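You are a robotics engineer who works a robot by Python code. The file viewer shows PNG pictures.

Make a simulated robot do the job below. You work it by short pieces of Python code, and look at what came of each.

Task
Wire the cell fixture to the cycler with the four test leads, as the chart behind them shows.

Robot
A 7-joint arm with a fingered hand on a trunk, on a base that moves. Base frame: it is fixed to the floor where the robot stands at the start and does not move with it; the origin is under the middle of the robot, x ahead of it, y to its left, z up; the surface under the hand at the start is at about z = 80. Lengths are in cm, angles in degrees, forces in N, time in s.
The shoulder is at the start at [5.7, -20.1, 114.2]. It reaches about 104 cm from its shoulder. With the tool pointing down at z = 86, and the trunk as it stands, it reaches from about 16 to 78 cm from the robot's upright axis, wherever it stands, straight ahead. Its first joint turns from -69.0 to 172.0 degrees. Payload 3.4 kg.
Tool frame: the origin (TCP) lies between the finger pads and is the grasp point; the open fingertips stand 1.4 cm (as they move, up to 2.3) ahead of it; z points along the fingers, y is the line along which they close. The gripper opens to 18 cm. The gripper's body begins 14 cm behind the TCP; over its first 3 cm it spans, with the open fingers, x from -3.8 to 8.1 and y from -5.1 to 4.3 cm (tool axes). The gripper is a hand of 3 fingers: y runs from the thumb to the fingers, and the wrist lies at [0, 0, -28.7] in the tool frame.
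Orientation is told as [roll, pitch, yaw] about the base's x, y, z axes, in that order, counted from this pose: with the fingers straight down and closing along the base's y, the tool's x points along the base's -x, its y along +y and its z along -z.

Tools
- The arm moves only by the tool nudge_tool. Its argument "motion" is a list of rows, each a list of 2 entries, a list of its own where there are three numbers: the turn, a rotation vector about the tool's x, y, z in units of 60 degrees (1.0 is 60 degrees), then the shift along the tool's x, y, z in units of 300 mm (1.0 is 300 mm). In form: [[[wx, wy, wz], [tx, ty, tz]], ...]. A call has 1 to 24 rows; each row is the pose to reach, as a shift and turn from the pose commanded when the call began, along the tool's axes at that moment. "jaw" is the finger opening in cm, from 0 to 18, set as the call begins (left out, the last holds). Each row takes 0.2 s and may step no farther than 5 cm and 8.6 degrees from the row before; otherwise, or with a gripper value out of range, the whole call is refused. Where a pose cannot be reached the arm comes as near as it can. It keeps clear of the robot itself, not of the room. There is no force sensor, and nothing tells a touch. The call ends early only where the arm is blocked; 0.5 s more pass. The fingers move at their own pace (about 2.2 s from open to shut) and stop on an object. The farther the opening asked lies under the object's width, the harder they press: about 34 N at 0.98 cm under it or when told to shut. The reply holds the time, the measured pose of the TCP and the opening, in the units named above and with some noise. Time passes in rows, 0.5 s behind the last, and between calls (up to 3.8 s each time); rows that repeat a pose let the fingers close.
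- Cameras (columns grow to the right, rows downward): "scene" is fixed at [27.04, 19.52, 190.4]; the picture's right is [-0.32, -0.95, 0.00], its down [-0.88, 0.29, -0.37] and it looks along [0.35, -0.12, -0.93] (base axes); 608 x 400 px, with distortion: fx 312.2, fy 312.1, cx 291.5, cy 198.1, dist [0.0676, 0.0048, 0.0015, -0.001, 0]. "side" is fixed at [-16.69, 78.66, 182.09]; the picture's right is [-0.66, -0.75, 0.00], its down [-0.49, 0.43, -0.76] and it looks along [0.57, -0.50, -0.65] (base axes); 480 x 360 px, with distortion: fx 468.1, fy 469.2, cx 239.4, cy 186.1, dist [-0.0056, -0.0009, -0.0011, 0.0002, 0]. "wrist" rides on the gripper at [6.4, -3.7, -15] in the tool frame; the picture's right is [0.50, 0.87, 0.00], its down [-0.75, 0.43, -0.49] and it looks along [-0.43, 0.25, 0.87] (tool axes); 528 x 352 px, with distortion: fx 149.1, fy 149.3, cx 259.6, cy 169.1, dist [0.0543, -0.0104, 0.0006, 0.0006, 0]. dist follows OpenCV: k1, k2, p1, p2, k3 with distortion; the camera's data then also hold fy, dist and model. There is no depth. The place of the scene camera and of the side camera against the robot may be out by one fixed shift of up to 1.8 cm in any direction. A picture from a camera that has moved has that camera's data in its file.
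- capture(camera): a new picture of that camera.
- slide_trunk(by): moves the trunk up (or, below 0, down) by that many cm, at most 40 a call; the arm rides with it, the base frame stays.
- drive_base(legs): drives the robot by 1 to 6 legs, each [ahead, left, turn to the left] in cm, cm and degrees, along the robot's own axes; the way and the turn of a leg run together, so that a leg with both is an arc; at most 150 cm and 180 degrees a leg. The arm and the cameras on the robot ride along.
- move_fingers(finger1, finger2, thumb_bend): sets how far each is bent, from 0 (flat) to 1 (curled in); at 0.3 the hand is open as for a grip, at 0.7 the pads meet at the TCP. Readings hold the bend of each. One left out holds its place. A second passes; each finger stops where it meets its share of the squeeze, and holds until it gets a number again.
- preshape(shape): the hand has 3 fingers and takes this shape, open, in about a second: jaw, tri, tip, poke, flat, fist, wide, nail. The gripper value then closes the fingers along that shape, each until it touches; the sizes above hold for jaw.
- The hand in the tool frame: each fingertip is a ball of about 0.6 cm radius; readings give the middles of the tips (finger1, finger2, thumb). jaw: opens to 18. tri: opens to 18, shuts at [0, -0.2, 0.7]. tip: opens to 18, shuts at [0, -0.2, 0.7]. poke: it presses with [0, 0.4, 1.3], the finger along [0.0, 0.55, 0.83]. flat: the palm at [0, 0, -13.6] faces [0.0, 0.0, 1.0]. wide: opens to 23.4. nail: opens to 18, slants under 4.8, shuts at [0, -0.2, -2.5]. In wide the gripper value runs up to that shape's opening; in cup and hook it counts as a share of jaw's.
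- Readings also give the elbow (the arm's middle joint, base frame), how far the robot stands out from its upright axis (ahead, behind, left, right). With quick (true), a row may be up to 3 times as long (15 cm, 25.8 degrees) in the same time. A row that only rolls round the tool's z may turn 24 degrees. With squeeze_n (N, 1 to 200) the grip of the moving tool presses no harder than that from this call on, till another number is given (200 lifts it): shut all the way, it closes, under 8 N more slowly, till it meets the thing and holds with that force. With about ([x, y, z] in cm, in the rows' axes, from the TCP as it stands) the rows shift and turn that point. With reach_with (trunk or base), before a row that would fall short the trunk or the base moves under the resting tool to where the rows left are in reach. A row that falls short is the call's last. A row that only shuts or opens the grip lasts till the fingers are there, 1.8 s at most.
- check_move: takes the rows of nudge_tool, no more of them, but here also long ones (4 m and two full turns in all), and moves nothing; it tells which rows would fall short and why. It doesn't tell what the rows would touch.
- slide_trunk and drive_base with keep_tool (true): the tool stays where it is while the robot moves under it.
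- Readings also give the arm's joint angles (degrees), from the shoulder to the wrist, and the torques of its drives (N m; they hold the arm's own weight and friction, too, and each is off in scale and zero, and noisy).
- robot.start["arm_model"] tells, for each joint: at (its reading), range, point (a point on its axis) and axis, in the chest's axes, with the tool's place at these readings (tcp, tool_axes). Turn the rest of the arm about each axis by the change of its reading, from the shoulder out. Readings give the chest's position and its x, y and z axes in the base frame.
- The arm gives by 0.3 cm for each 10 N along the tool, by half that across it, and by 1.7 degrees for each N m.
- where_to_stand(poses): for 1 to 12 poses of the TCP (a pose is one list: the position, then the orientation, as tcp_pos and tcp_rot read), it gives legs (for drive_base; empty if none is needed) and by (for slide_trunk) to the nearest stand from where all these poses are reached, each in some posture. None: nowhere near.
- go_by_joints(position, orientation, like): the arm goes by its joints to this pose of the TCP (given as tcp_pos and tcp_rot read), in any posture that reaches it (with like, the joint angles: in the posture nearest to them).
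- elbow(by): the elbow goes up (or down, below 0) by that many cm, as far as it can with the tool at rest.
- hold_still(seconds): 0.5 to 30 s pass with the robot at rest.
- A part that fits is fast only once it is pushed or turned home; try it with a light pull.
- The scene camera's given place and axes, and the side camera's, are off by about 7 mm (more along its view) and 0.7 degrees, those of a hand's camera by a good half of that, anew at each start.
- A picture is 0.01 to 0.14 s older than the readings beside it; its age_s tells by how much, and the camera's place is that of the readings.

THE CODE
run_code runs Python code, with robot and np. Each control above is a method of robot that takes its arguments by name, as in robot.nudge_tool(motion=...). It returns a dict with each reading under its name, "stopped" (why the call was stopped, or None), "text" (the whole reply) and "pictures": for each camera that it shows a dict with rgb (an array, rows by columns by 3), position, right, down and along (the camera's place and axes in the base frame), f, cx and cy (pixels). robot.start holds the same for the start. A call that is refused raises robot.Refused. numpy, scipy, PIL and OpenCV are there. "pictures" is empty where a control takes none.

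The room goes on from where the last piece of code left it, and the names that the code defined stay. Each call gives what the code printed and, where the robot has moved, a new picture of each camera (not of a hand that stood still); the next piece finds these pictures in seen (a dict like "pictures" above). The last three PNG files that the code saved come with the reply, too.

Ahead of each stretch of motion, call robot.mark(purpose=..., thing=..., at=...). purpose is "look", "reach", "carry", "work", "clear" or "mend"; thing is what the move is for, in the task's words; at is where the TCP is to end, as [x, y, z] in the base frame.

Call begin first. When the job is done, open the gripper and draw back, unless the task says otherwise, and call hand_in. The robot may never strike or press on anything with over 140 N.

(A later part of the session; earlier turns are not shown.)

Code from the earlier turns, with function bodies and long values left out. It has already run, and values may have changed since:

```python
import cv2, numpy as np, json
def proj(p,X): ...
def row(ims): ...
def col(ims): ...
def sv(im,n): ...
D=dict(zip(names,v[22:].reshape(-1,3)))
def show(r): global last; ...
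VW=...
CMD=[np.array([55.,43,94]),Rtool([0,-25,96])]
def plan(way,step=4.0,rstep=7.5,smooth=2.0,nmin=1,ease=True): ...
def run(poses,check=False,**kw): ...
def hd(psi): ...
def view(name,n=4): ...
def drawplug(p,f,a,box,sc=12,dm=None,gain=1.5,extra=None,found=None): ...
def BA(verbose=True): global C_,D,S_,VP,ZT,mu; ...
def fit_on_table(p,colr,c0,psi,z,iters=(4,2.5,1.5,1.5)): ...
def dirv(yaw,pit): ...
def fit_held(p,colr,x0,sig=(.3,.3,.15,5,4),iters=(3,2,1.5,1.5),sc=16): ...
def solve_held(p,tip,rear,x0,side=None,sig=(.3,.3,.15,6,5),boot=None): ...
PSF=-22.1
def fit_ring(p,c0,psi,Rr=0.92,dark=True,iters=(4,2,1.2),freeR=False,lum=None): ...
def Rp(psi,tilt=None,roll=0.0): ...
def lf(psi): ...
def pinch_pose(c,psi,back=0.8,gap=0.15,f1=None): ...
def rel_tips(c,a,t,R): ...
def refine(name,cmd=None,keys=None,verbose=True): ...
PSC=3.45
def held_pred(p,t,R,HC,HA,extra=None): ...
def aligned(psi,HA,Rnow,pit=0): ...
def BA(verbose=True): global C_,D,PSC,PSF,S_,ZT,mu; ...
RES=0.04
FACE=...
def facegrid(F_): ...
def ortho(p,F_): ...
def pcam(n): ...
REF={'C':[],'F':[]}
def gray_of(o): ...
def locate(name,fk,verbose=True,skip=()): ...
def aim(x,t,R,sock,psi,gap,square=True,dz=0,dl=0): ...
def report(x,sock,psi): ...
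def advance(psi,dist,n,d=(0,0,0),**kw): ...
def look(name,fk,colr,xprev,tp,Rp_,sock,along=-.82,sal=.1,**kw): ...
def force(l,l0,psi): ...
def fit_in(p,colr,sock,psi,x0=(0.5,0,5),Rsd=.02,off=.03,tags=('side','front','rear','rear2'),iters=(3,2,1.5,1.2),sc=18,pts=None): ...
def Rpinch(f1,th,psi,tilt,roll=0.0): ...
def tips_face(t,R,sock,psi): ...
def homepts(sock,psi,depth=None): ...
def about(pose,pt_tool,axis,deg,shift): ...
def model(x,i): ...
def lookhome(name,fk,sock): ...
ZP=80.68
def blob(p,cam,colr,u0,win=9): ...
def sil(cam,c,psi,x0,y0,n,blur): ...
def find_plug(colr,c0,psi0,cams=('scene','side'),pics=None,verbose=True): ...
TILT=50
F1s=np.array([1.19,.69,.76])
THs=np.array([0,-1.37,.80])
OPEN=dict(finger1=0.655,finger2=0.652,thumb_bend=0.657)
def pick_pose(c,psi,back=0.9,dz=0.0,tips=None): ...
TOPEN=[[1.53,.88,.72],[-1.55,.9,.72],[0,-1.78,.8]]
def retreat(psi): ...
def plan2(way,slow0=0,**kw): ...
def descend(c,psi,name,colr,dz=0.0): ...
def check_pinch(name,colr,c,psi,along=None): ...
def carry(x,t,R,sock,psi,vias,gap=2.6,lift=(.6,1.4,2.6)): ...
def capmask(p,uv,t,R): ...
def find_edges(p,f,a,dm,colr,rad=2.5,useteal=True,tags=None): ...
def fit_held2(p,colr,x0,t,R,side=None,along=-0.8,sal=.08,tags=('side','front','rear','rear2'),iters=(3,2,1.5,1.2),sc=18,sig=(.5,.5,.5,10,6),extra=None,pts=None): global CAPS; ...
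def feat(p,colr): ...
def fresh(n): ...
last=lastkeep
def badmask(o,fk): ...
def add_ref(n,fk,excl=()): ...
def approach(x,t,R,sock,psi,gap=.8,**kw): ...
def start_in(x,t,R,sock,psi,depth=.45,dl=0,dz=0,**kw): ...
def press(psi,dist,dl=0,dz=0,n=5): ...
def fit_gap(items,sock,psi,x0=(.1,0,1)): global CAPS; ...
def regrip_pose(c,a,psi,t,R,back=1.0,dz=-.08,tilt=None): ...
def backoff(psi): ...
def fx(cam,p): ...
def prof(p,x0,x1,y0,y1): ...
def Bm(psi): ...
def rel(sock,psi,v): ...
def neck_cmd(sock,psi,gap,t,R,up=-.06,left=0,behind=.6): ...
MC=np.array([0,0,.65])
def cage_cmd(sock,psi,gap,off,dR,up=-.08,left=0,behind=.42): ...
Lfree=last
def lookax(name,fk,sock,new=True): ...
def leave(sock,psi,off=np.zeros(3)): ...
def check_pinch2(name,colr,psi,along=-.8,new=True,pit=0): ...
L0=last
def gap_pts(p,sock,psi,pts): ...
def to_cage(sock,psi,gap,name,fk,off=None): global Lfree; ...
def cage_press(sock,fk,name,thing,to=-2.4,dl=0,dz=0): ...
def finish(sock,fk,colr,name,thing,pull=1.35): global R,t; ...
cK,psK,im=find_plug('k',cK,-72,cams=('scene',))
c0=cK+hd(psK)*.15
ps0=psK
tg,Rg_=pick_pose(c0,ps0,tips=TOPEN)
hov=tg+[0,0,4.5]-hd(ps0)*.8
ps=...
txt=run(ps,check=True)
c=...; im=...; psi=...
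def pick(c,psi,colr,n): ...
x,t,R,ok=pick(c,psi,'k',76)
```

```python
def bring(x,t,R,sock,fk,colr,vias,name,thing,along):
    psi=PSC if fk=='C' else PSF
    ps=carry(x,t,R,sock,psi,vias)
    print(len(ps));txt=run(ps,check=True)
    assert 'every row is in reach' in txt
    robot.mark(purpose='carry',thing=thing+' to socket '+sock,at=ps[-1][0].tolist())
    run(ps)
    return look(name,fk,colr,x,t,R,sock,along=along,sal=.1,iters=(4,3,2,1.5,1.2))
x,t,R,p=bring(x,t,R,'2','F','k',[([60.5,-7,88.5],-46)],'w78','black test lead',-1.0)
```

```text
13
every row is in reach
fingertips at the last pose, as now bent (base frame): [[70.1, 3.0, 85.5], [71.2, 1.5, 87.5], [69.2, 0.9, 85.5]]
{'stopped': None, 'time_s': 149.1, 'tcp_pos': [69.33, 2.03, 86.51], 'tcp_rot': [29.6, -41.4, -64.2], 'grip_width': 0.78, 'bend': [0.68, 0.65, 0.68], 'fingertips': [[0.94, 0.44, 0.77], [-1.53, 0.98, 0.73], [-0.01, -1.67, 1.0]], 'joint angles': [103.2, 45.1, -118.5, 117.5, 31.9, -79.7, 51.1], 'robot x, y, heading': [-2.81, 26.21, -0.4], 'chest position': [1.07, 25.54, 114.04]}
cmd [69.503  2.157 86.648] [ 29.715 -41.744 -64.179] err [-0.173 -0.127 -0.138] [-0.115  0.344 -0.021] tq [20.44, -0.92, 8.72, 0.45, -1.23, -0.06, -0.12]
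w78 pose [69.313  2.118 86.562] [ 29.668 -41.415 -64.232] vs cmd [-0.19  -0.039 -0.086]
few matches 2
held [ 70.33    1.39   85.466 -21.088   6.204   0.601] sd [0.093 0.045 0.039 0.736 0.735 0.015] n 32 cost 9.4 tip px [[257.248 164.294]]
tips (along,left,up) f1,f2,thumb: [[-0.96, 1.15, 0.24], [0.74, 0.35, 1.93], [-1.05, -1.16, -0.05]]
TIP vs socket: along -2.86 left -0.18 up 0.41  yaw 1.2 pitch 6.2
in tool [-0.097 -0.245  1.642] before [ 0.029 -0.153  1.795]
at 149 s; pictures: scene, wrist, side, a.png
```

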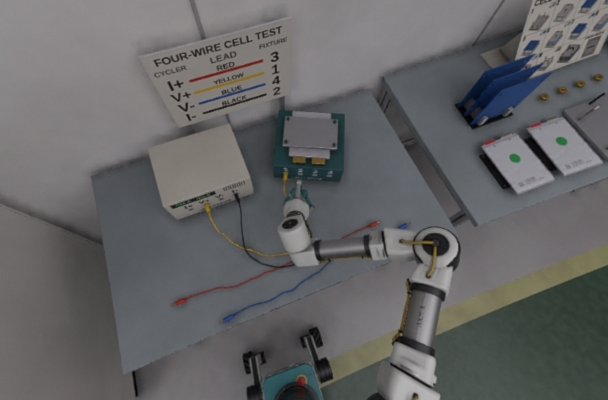

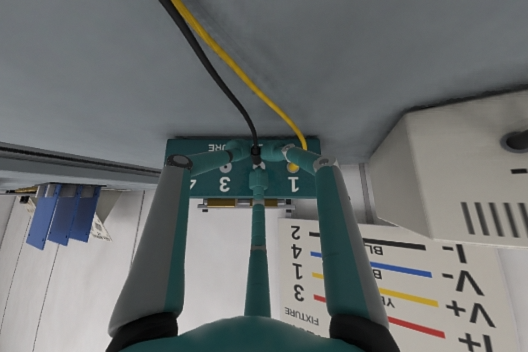

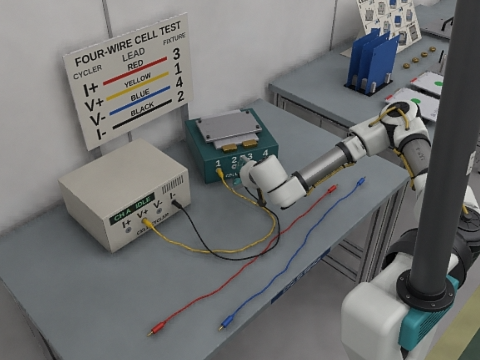

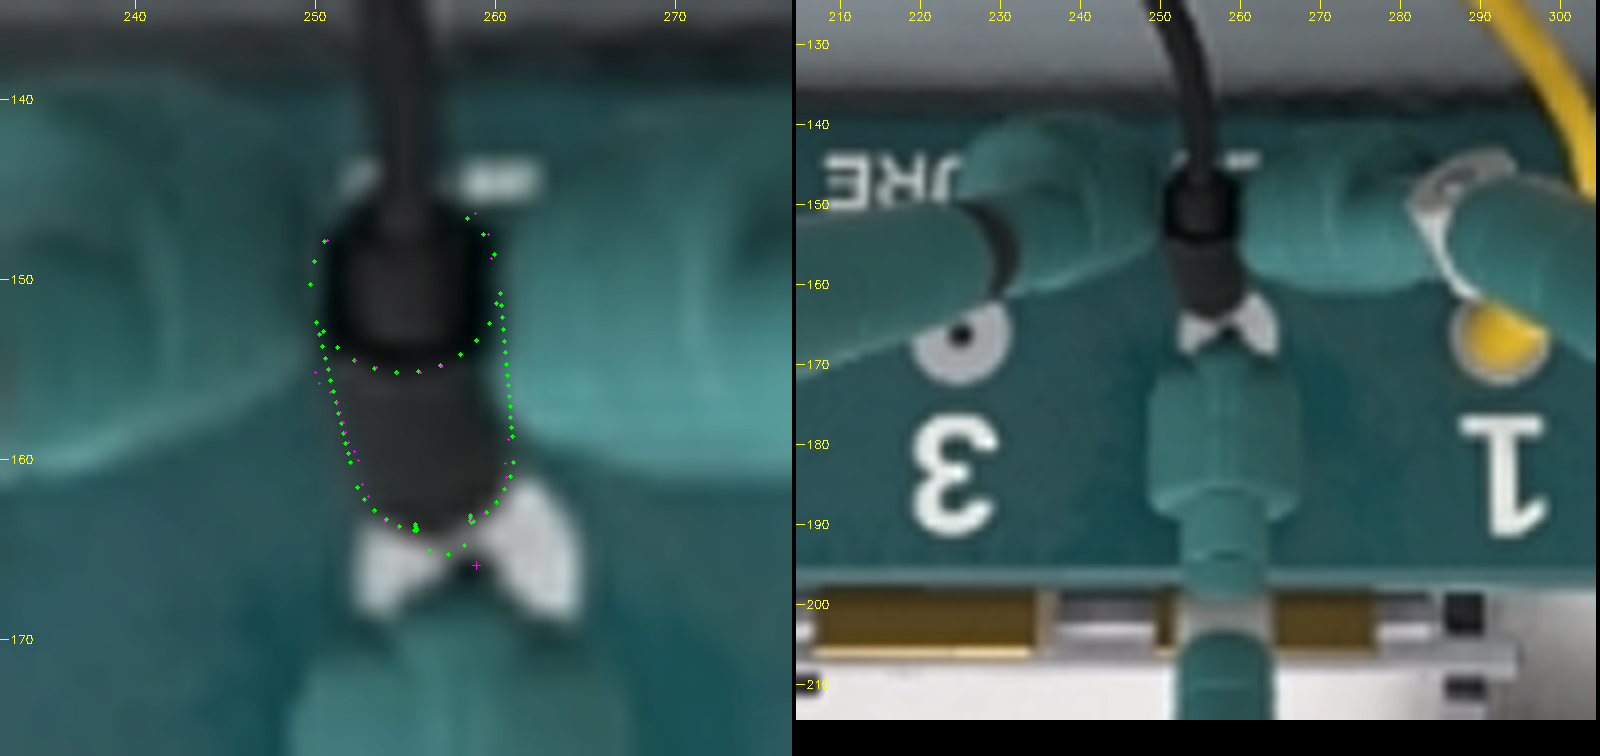

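```python
print([(n,len(c)) for n,g,c,G in REF['F']],RES)
ims=[np.clip(ortho(pcam(n),FACE['F'])*1.3,0,255).astype(np.uint8) for n in('w51','w74','w78')]
print(ims[0].shape)
sv(cv2.resize(col(ims),None,fx=1.2,fy=1.2),'a.png')
```

```text
[('w15', 17), ('w35', 15)] 0.04
(280, 630, 3)
at 149 s; pictures: a.png
```

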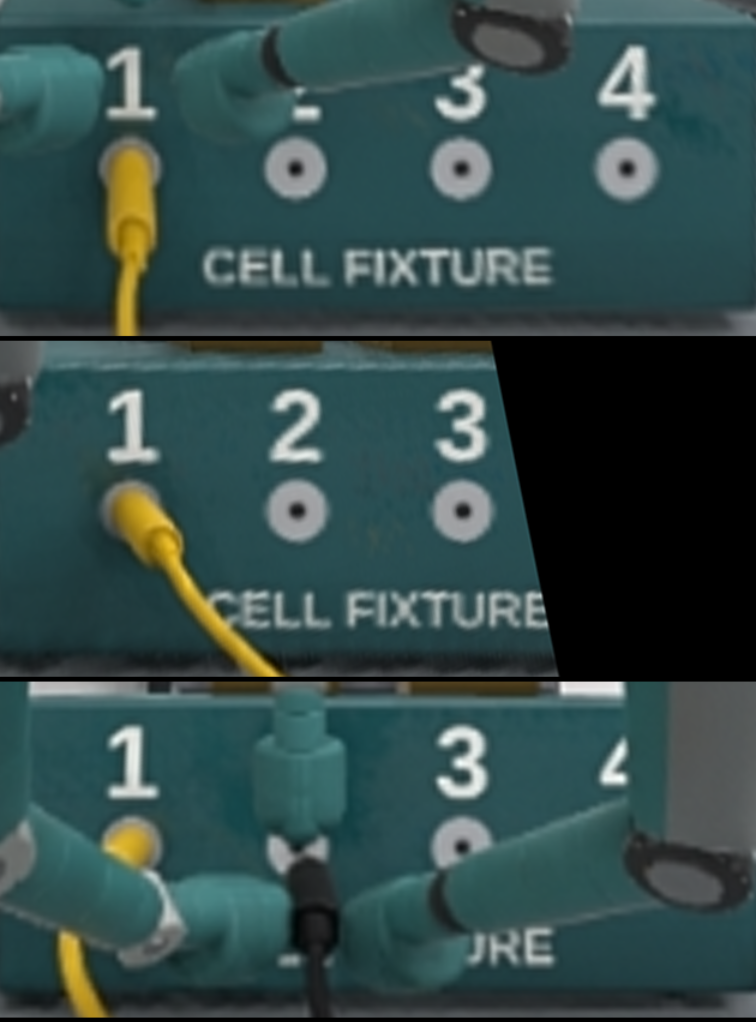

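```python
VW['w74f']=VW['w74'];locate('w74f','F')
i1=add_ref('w74f','F',excl=[(3.5,12,-5,1.3),(-12,-4.2,-5,5),(-12,12,-5,-1.8)])
i2=add_ref('w51','F',excl=[(6,12,-5,5),(-7,12,1.0,5)])
sv(col([i1,i2]),'b.png')
xp=x;p=locate('w78','F');t,R=VP['w78']
x,im=fit_held2(p,'k',np.r_[xp[:3]+t-VW['w78'][1],xp[3:5]],t,R,along=-1.0,sal=.1,extra=proj(p,D['2']),iters=(2,1.5,1.2));report(x,'2',PSF);sv(im,'a.png')
_t=dict(VP);refine('w78');VP['w78']=_t['w78']
```

```text
w74f located [70.422 24.059 91.305] d [ 0.047 -0.013 -0.097  0.035 -0.017  0.023] n 23 rms 0.06 vs cmd [ 0.919 21.903  4.657]
w74f 9
w51 17
w78 located [69.357  2.136 86.472] d [ 0.045  0.018 -0.091 -0.018  0.022  0.011] n 6 rms 0.03 vs cmd [-0.146 -0.021 -0.177]
held [ 70.372   1.41   85.376 -21.108   6.252   0.601] sd [0.093 0.045 0.038 0.736 0.73  0.015] n 32 cost 8.9 tip px [[257.238 164.322]]
tips (along,left,up) f1,f2,thumb: [[-0.96, 1.15, 0.24], [0.75, 0.35, 1.93], [-1.05, -1.16, -0.05]]
TIP vs socket: along -2.83 left -0.14 up 0.32  yaw 1.2 pitch 6.3
w78 refined [69.299  2.161 86.453] d [-0.014  0.043 -0.109  0.002  0.015  0.008] cost 0.7 {'1': np.int64(28), '3': np.int64(32)}
at 149 s; pictures: b.png, a.png
```

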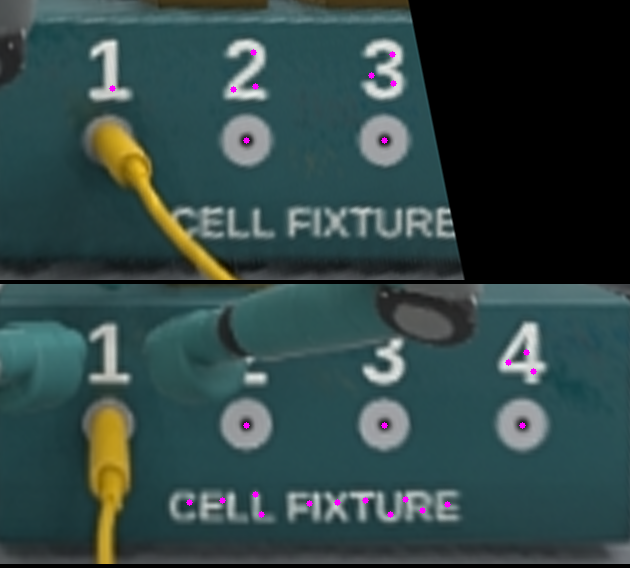

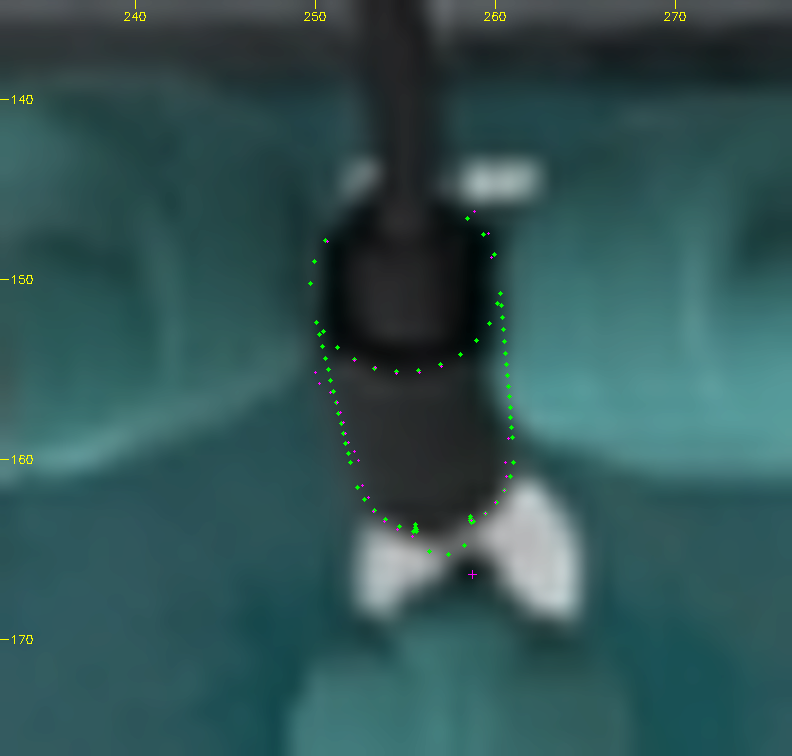

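```python
r=approach(x,t,R,'2',PSF,gap=.5)
x,t,R,p=look('w79','F','k',x,t,R,'2',along=-1.0,sal=.1,iters=(2.5,2,1.5,1.2))
```

```text
{'stopped': None, 'time_s': 150.3, 'tcp_pos': [71.77, 1.44, 86.67], 'tcp_rot': [24.3, -37.0, -62.0], 'grip_width': 0.79, 'bend': [0.68, 0.65, 0.68], 'fingertips': [[0.94, 0.44, 0.77], [-1.53, 0.98, 0.73], [-0.01, -1.67, 1.0]], 'joint angles': [104.5, 43.3, -115.5, 110.8, 42.5, -76.2, 44.4], 'robot x, y, heading': [-2.82, 26.21, -0.4], 'chest position': [1.08, 25.54, 114.04]}
cmd [71.856  1.448 86.806] [ 24.369 -37.049 -61.974] err [-0.086 -0.008 -0.136] [-0.069  0.049 -0.026] tq [21.0, -1.74, 8.97, -0.96, -1.08, 0.01, -0.13]
w79 pose [71.737  1.485 86.698] [ 24.224 -37.048 -61.962] vs cmd [-0.119  0.037 -0.108]
w79 located [71.829  1.466 86.672] d [ 0.093 -0.019 -0.026 -0.012 -0.011  0.019] n 11 rms 0.04 vs cmd [-0.027  0.018 -0.134]
held [ 72.709   0.735  85.489 -22.968   2.461   0.606] sd [0.09  0.047 0.047 0.744 0.718 0.014] n 33 cost 10.3 tip px [[256.767 165.38 ]]
tips (along,left,up) f1,f2,thumb: [[-0.97, 1.16, 0.24], [0.81, 0.39, 1.86], [-1.04, -1.15, -0.04]]
TIP vs socket: along -0.40 left 0.01 up 0.22  yaw -0.7 pitch 2.5
in tool [-0.132 -0.254  1.62 ] before [-0.096 -0.245  1.639]
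at 151 s; pictures: scene, wrist, side, a.png
```

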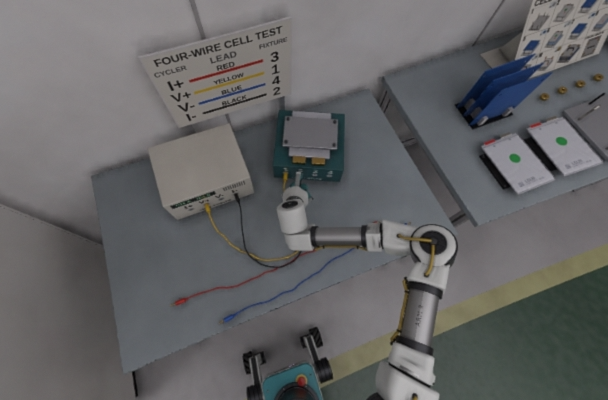

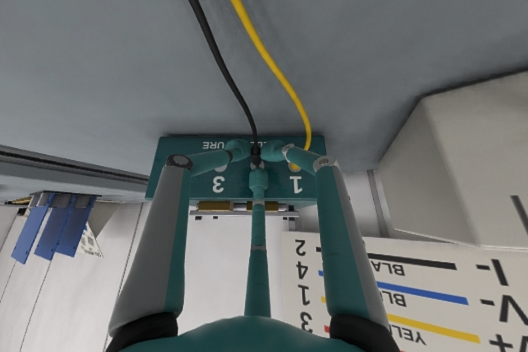

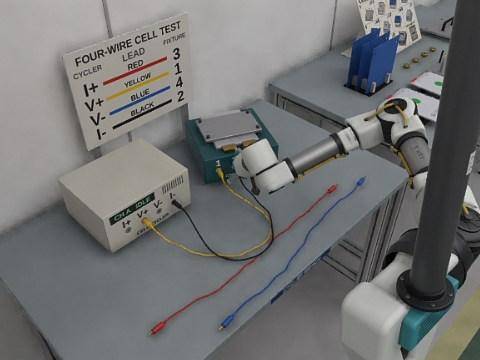

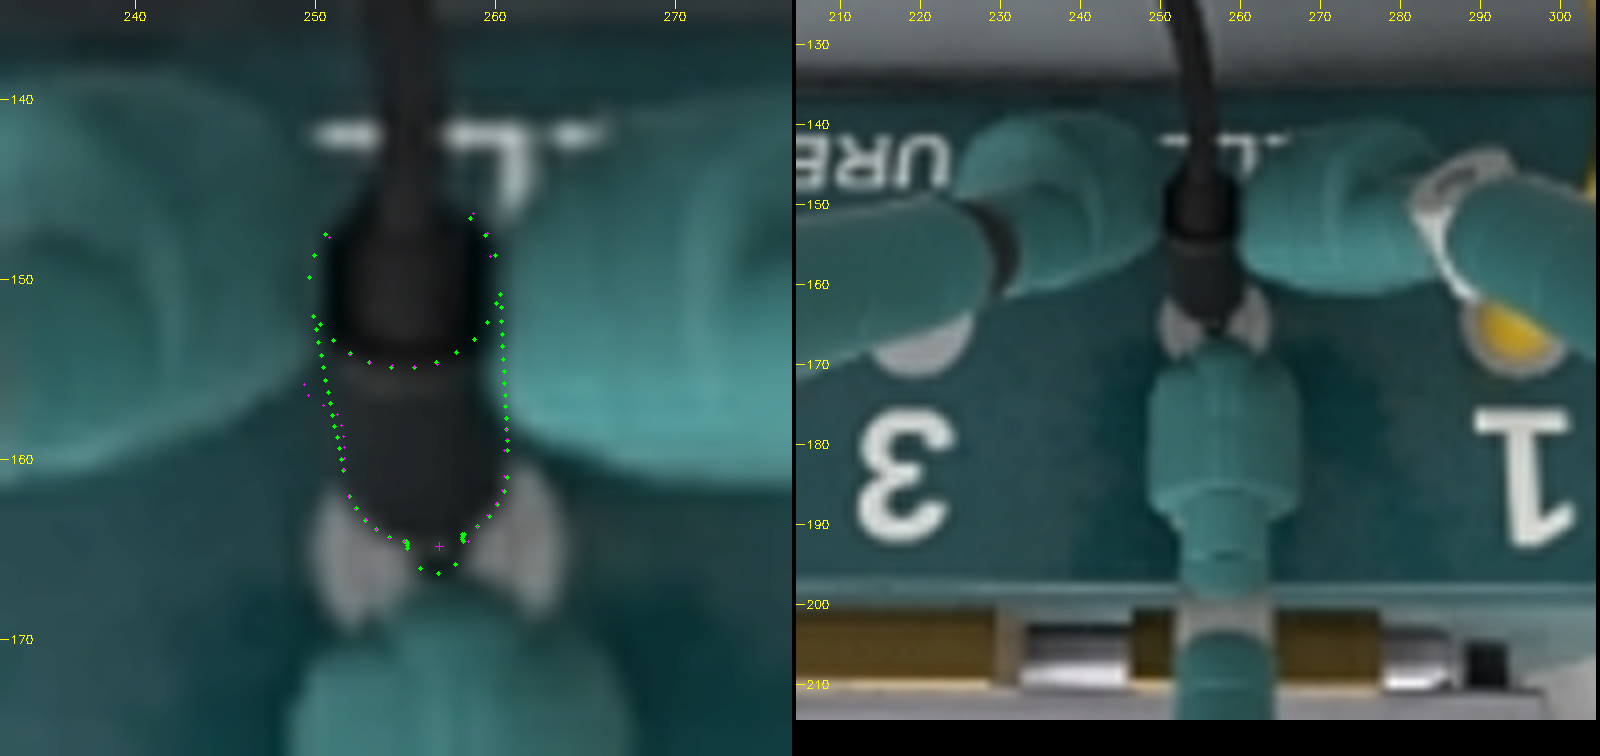

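```python
def feed(x,t,R,sock,fk,colr,name,thing,along,depths=(-.3,-.1,.15,.4,.7),dz=0,dl=0):
    psi=PSC if fk=='C' else PSF
    global L0;L0=last
    robot.mark(purpose='work',thing=thing+', plug into '+sock,at=aim(x,t,R,sock,psi,-1.2)[0].tolist())
    run([aim(x,t,R,sock,psi,-d,square=False,dz=dz,dl=dl) for d in depths]);force(last,L0,psi)
    return look(name,fk,colr,x,t,R,sock,along=along,sal=.15,iters=(2,1.5,1.2))
x,t,R,p=feed(x,t,R,'2','F','k','w80','black test lead',-1.0,dz=.03)
```

```text
{'stopped': None, 'time_s': 152.0, 'tcp_pos': [72.78, 1.14, 86.6], 'tcp_rot': [24.3, -37.0, -62.0], 'grip_width': 0.63, 'bend': [0.69, 0.65, 0.68], 'fingertips': [[0.77, 0.29, 0.68], [-1.53, 0.98, 0.73], [-0.01, -1.67, 1.0]], 'joint angles': [104.6, 42.8, -116.1, 108.7, 42.8, -74.6, 43.8], 'robot x, y, heading': [-2.81, 26.21, -0.4], 'chest position': [1.05, 25.57, 114.33]}
cmd [72.867  1.02  86.615] [ 24.369 -37.049 -61.974] err [-0.087  0.12  -0.015] [-0.069  0.049 -0.026] tq [22.32, -0.75, 9.56, -1.87, -1.4, -0.11, -0.12]
hand pushes with (along,left,up) N: [ 1.7 -0.2  0.8]
w80 pose [72.743  1.09  86.566] [ 24.306 -37.072 -62.054] vs cmd [-0.125  0.07  -0.049]
w80 located [72.768  1.04  86.508] d [ 0.025 -0.05  -0.058 -0.004 -0.001 -0.001] n 13 rms 0.04 vs cmd [-0.099  0.019 -0.107]
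held [ 73.655   0.263  85.131 -21.173   6.79    0.612] sd [0.137 0.07  0.069 0.888 0.823 0.017] n 27 cost 6.5 tip px [[257.222 165.71 ]]
tips (along,left,up) f1,f2,thumb: [[-0.92, 1.02, 0.63], [0.96, 0.4, 1.99], [-1.08, -1.07, 0.24]]
TIP vs socket: along 0.64 left 0.04 up 0.11  yaw 1.1 pitch 6.8
in tool [-0.049 -0.343  1.779] before [-0.132 -0.254  1.62 ]
at 152 s; pictures: scene, wrist, side, a.png
```

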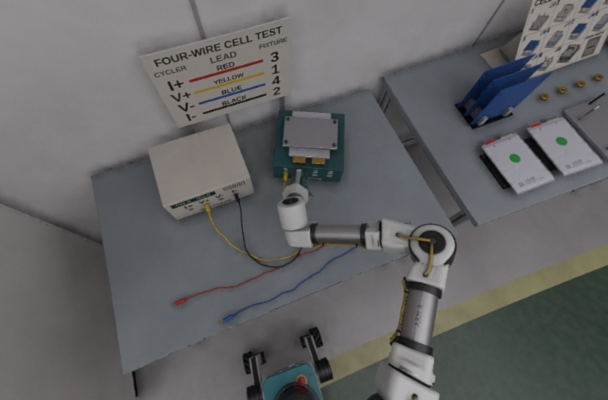

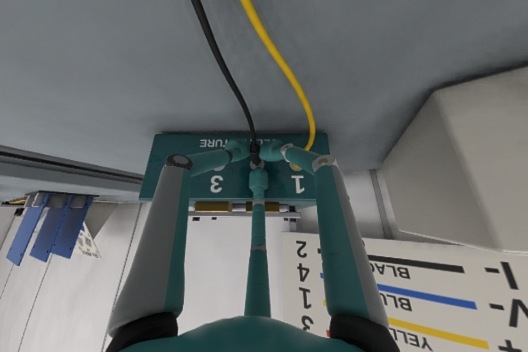

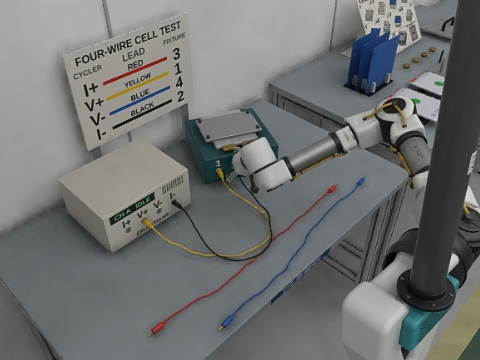

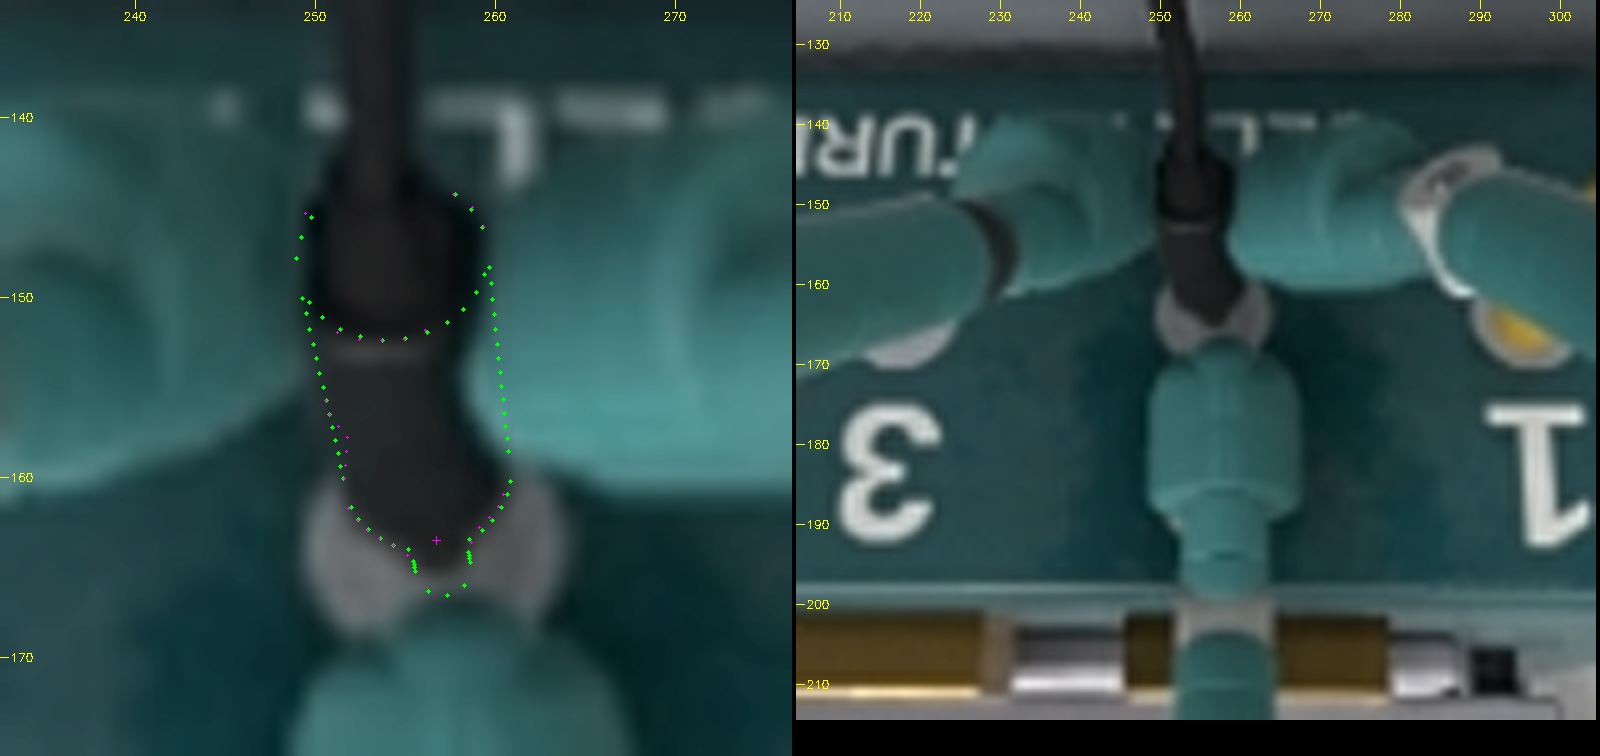

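```python
xg,im,c_,a_=fit_gap([(p,'k')],'2',PSF,x0=(1.15,1,6))
def to_cage(sock,psi,gap,name,fk,up=-.08,left=0):
    cm,Rc=cage_cmd(sock,psi,gap,np.array([0,0,-.1]),np.eye(3),up=up,left=left,behind=.36)
    robot.mark(purpose='reach',thing='neck of the plug in '+sock+', to press it home',at=cm.tolist())
    show(robot.move_fingers(finger1=.652,finger2=.652,thumb_bend=.652))
    run(plan([(cm,Rc)],step=1.5,rstep=7),squeeze_n=34)
    global Lfree;Lfree=last
    return lookax(name,fk,sock)
im,T=to_cage('2',PSF,float(np.clip(xg[0],1.0,1.35)),'w81','F',up=-.3);sv(im,'a.png')
```

```text
GAP,yaw,pitch,R,off [ 1.049  0.887  7.038  0.613  0.005 -0.001] sd [0.098 0.558 0.907 0.013 0.018 0.02 ] n 27 cost 6.4
{'stopped': None, 'time_s': 152.8, 'tcp_pos': [72.96, 1.03, 86.55], 'tcp_rot': [24.3, -37.0, -62.0], 'grip_width': 1.73, 'bend': [0.65, 0.65, 0.65], 'fingertips': [[1.6, 0.86, 0.66], [-1.53, 0.98, 0.73], [0.02, -1.96, 0.8]], 'joint angles': [104.6, 42.7, -116.1, 108.5, 42.7, -74.5, 43.7], 'robot x, y, heading': [-2.81, 26.21, -0.4], 'chest position': [1.07, 25.57, 114.33]}
{'stopped': None, 'time_s': 154.4, 'tcp_pos': [71.39, 1.36, 85.53], 'tcp_rot': [46.8, -51.6, -76.9], 'grip_width': 1.56, 'bend': [0.65, 0.65, 0.65], 'fingertips': [[1.51, 0.8, 0.75], [-1.53, 0.98, 0.73], [-0.04, -1.76, 0.73]], 'joint angles': [96.3, 42.7, -123.7, 112.7, 9.7, -83.5, 61.1], 'robot x, y, heading': [-2.81, 26.21, -0.4], 'chest position': [1.07, 25.57, 114.33]}
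cmd [71.47   1.201 85.484] [ 46.622 -52.03  -76.681] err [-0.08   0.159  0.046] [ 0.178  0.43  -0.219] tq [20.12, -0.75, 7.63, 0.14, -1.02, -0.35, -0.08]
w81 pose [71.365  1.373 85.445] [ 46.778 -51.66  -76.853] vs cmd [-0.105  0.172 -0.039]
w81 located [71.422  1.349 85.325] d [ 0.057 -0.024 -0.12  -0.051  0.026  0.009] n 15 rms 0.05 vs cmd [-0.048  0.148 -0.159]
tips vs socket [[-4.78, 1.57, -1.23], [-3.67, 0.19, 1.25], [-4.82, -1.42, -1.16]]
centre [-4.51  0.12 -0.36]
at 154 s; pictures: scene, wrist, side, a.png
```

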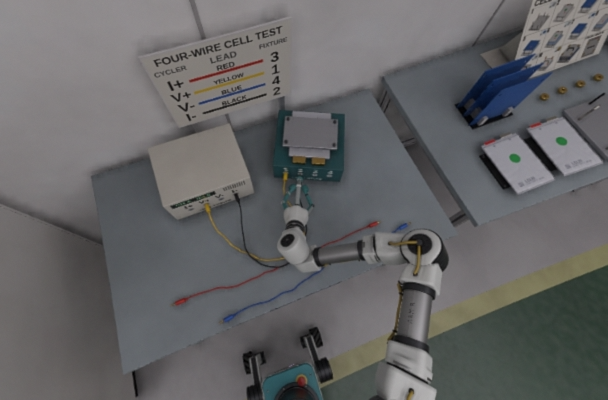

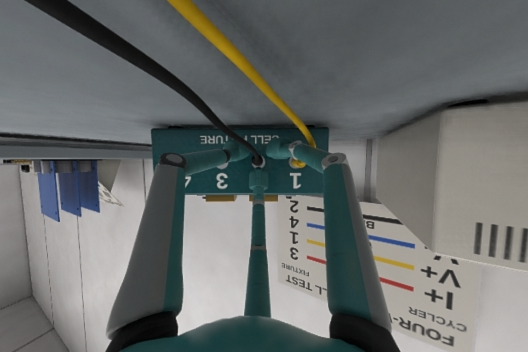

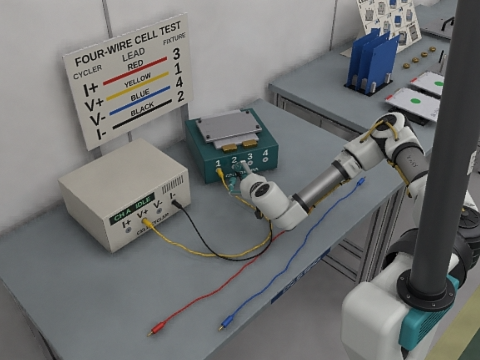

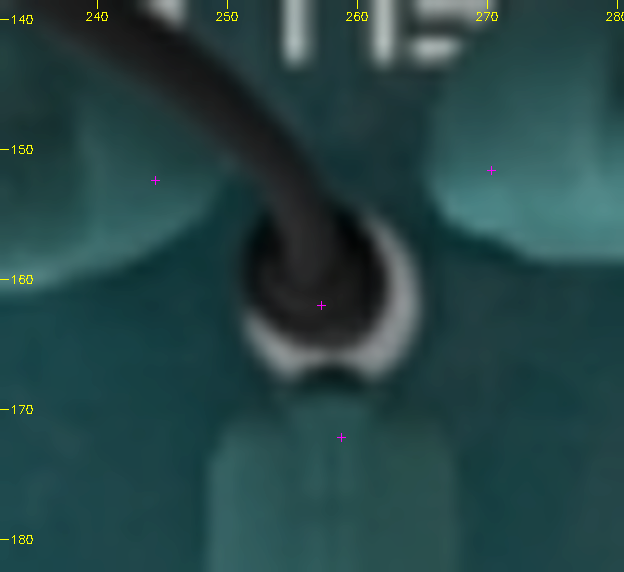

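```python
im2,T=cage_press('2','F','w82','black test lead',dz=.27,dl=-.05);sv(row([im,im2]),'a.png')
```

```text
{'stopped': None, 'time_s': 155.6, 'tcp_pos': [71.27, 1.39, 85.56], 'tcp_rot': [47.0, -51.8, -77.1], 'grip_width': 0.02, 'bend': [0.71, 0.66, 0.7], 'fingertips': [[0.36, 0.35, 0.54], [-1.19, 0.66, 0.84], [-0.09, -0.7, 0.8]], 'joint angles': [96.3, 42.7, -123.7, 112.9, 9.6, -83.8, 61.1], 'robot x, y, heading': [-2.81, 26.21, -0.4], 'chest position': [1.1, 25.68, 114.27]}
hand pushes with (along,left,up) N: [ 1.3  0.4 -1.2]
{'stopped': None, 'time_s': 157.3, 'tcp_pos': [72.26, 1.06, 85.8], 'tcp_rot': [46.2, -51.5, -76.5], 'grip_width': 0.02, 'bend': [0.71, 0.68, 0.69], 'fingertips': [[0.6, 0.11, 0.56], [-1.02, 0.63, 0.7], [-0.05, -1.18, 0.89]], 'joint angles': [96.4, 42.7, -122.9, 110.9, 10.6, -81.5, 59.9], 'robot x, y, heading': [-2.83, 26.22, -0.4], 'chest position': [0.63, 25.89, 114.19]}
cmd [73.31   0.393 85.754] [ 46.622 -52.03  -76.681] err [-1.05   0.667  0.046] [-0.422  0.53   0.181] tq [24.98, 3.71, 9.98, -8.2, -1.7, -0.71, -0.19]
hand pushes with (along,left,up) N: [23.3  2.3 -2.5]
w82 pose [72.248  1.107 85.813] [ 46.262 -51.554 -76.495] vs cmd [-1.061  0.714  0.06 ]
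w82 located [72.301  1.068 85.703] d [ 0.052 -0.039 -0.11   0.005  0.001  0.007] n 16 rms 0.02 vs cmd [-1.009  0.675 -0.051]
tips vs socket [[-3.87, 0.59, -0.37], [-3.03, 0.22, 1.07], [-3.63, -0.86, -0.58]]
centre [-3.59  0.19  0.01]
at 157 s; pictures: scene, wrist, side, a.png
```

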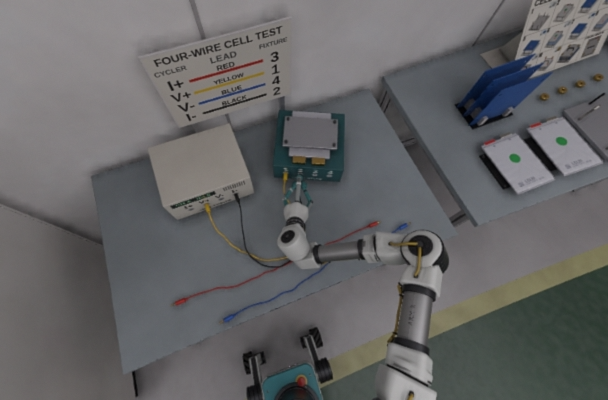

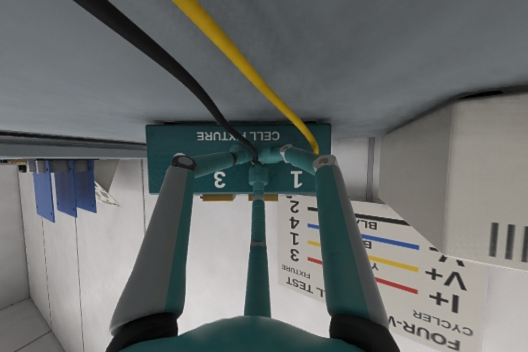

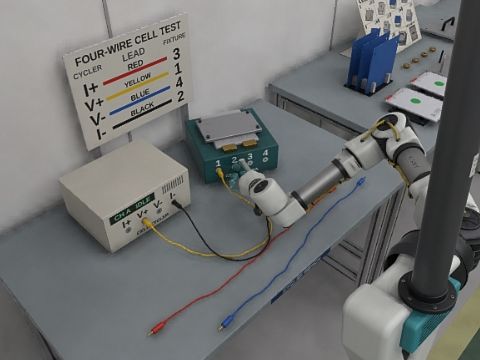

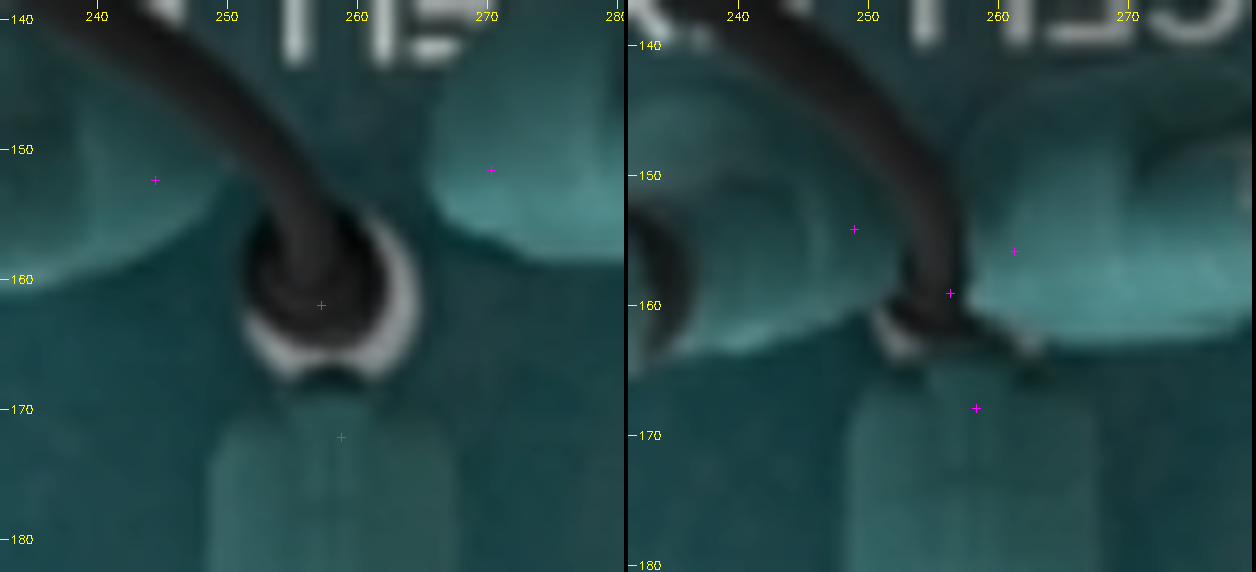

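```python
r=run([(CMD[0]+[0,0,.15],CMD[1].copy()),(CMD[0]+[0,0,.3]+lf(PSF)*.08,CMD[1].copy())]);force(last,Lfree,PSF)
im3,T=lookax('w83','F','2');sv(row([im2,im3]),'a.png')
```

```text
{'stopped': None, 'time_s': 158.3, 'tcp_pos': [72.68, 0.83, 85.77], 'tcp_rot': [46.3, -51.6, -76.5], 'grip_width': 0.02, 'bend': [0.7, 0.67, 0.69], 'fingertips': [[0.66, 0.1, 0.6], [-1.02, 0.72, 0.85], [0.12, -0.95, 0.68]], 'joint angles': [96.5, 42.8, -122.7, 110.5, 10.8, -81.1, 59.5], 'robot x, y, heading': [-2.82, 26.21, -0.4], 'chest position': [0.76, 25.76, 114.31]}
cmd [73.34   0.467 86.054] [ 46.622 -52.03  -76.681] err [-0.66   0.363 -0.284] [-0.322  0.43   0.181] tq [26.68, 3.63, 10.62, -7.02, -2.27, -1.01, -0.09]
hand pushes with (along,left,up) N: [19.7  1.8  0.7]
w83 pose [72.63   0.851 85.805] [ 46.301 -51.542 -76.495] vs cmd [-0.71   0.384 -0.249]
w83 located [72.629  0.883 85.809] d [-0.001  0.032  0.004  0.009  0.002 -0.017] n 22 rms 0.07 vs cmd [-0.711  0.417 -0.244]
tips vs socket [[-3.48, 0.57, -0.33], [-2.5, 0.25, 1.16], [-3.45, -0.61, -0.41]]
centre [-3.22  0.15  0.12]
at 158 s; pictures: scene, wrist, side, a.png
```

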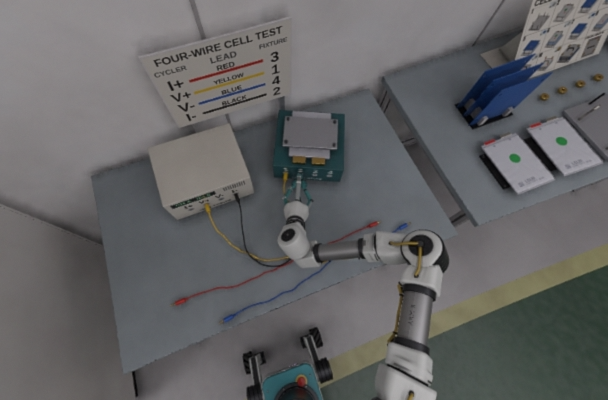

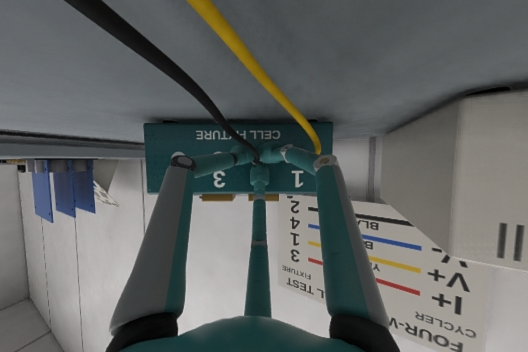

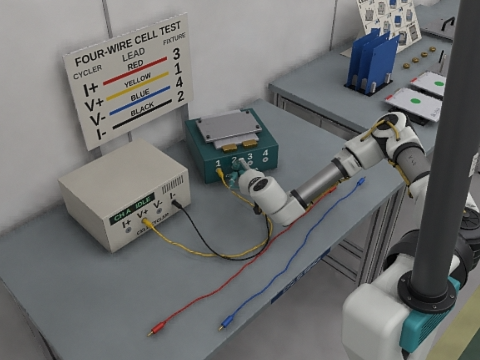

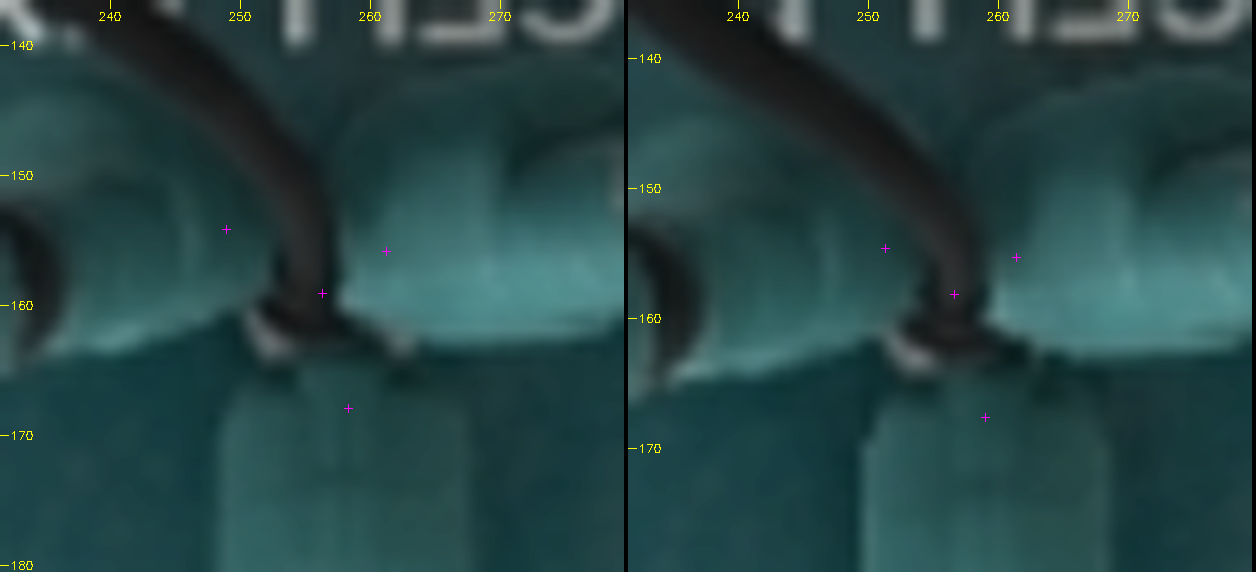

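```python
def finish(sock,fk,colr,name,thing,to=-3.75):
    psi=PSC if fk=='C' else PSF
    cur=(CMD[0]+CMD[1]@MC-D[sock])@Bm(psi).T;d=np.array([to-cur[0],0,min(0,.12-cur[2])])@Bm(psi)
    robot.mark(purpose='work',thing=thing+', light pull at '+sock,at=(CMD[0]+d).tolist())
    run([(CMD[0]+d*f,CMD[1].copy()) for f in(.55,1)]);force(last,Lfree,psi)
    print('centre after pull',((np.array(last['tcp_pos'])+CMD[1]@MC-D[sock])@Bm(psi).T).round(2))
    w=leave(sock,psi);robot.mark(purpose='clear',thing=thing+' in '+sock,at=w[-1][0].tolist())
    show(robot.move_fingers(**OPEN))
    run(plan(w,step=2.4,rstep=7,smooth=.6))
    global t,R
    view(name,6);p=locate(name,fk);t,R=VP[name]
    x,im,c_,a_=fit_gap([(p,colr)],sock,psi)
    p=fresh(name);u=proj(p,D[sock]-hd(psi)*1.5)[0]
    sv(row([im,drawplug(p,D[sock],hd(psi),(u[0]-16,u[1]-18,u[0]+16,u[1]+18),20,gain=2.0 if colr=='k' else 1.3)]),'a.png');return x
xg=finish('2','F','k','w84','black test lead')
cR_,psR_,im=find_plug('r',np.array([50.29,-20.43,ZP]),-87);sv(im,'b.png')
```

```text
{'stopped': None, 'time_s': 159.3, 'tcp_pos': [72.42, 0.85, 85.92], 'tcp_rot': [47.0, -51.8, -77.2], 'grip_width': 0.02, 'bend': [0.7, 0.67, 0.7], 'fingertips': [[0.56, 0.27, 0.57], [-1.13, 0.46, 0.76], [-0.03, -0.93, 0.77]], 'joint angles': [96.1, 42.6, -123.2, 111.2, 9.8, -82.3, 60.4], 'robot x, y, heading': [-2.78, 26.2, -0.4], 'chest position': [1.13, 25.63, 114.54]}
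cmd [72.091  0.979 85.804] [ 46.622 -52.03  -76.681] err [ 0.329 -0.129  0.116] [ 0.378  0.23  -0.519] tq [18.21, -1.12, 6.75, 2.36, -0.22, -0.19, -0.12]
hand pushes with (along,left,up) N: [-5.9 -1.2 -0.9]
centre after pull [-3.4   0.04  0.24]
{'stopped': None, 'time_s': 160.5, 'tcp_pos': [72.02, 0.98, 85.77], 'tcp_rot': [46.7, -51.8, -76.9], 'grip_width': 1.59, 'bend': [0.65, 0.65, 0.65], 'fingertips': [[1.61, 0.92, 0.63], [-1.61, 0.9, 0.84], [0.05, -1.85, 0.7]], 'joint angles': [96.1, 42.7, -123.3, 111.5, 9.9, -82.5, 60.5], 'robot x, y, heading': [-2.82, 26.22, -0.4], 'chest position': [1.1, 25.63, 114.53]}
{'stopped': None, 'time_s': 161.6, 'tcp_pos': [71.55, 0.85, 91.47], 'tcp_rot': [30.4, -42.0, -64.7], 'grip_width': 1.59, 'bend': [0.65, 0.65, 0.65], 'fingertips': [[1.61, 0.92, 0.63], [-1.63, 0.82, 0.78], [0.05, -1.85, 0.7]], 'joint angles': [106.6, 45.9, -115.9, 115.4, 36.0, -78.7, 45.8], 'robot x, y, heading': [-2.81, 26.21, -0.4], 'chest position': [0.99, 25.6, 114.42]}
cmd [71.582  0.964 91.434] [ 30.184 -41.969 -64.575] err [-0.032 -0.114  0.036] [ 0.216 -0.031 -0.125] tq [21.14, -1.35, 8.95, -0.62, -1.06, -0.02, -0.1]
w84 pose [71.533  0.902 91.513] [ 30.405 -41.977 -64.733] vs cmd [-0.048 -0.063  0.079]
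w84 located [71.538  0.861 91.441] d [ 0.005 -0.04  -0.072 -0.042  0.013  0.056] n 34 rms 0.04 vs cmd [-0.044 -0.103  0.007]
GAP,yaw,pitch,R,off [-0.056 -0.187  3.451  0.626  0.    -0.001] sd [0.066 0.444 0.798 0.009 0.012 0.02 ] n 53 cost 7.3
r plug at [ 50.187 -20.507  80.68 ] heading -85.5 ncc 0.952
at 162 s; pictures: scene, wrist, side, a.png, b.png
```

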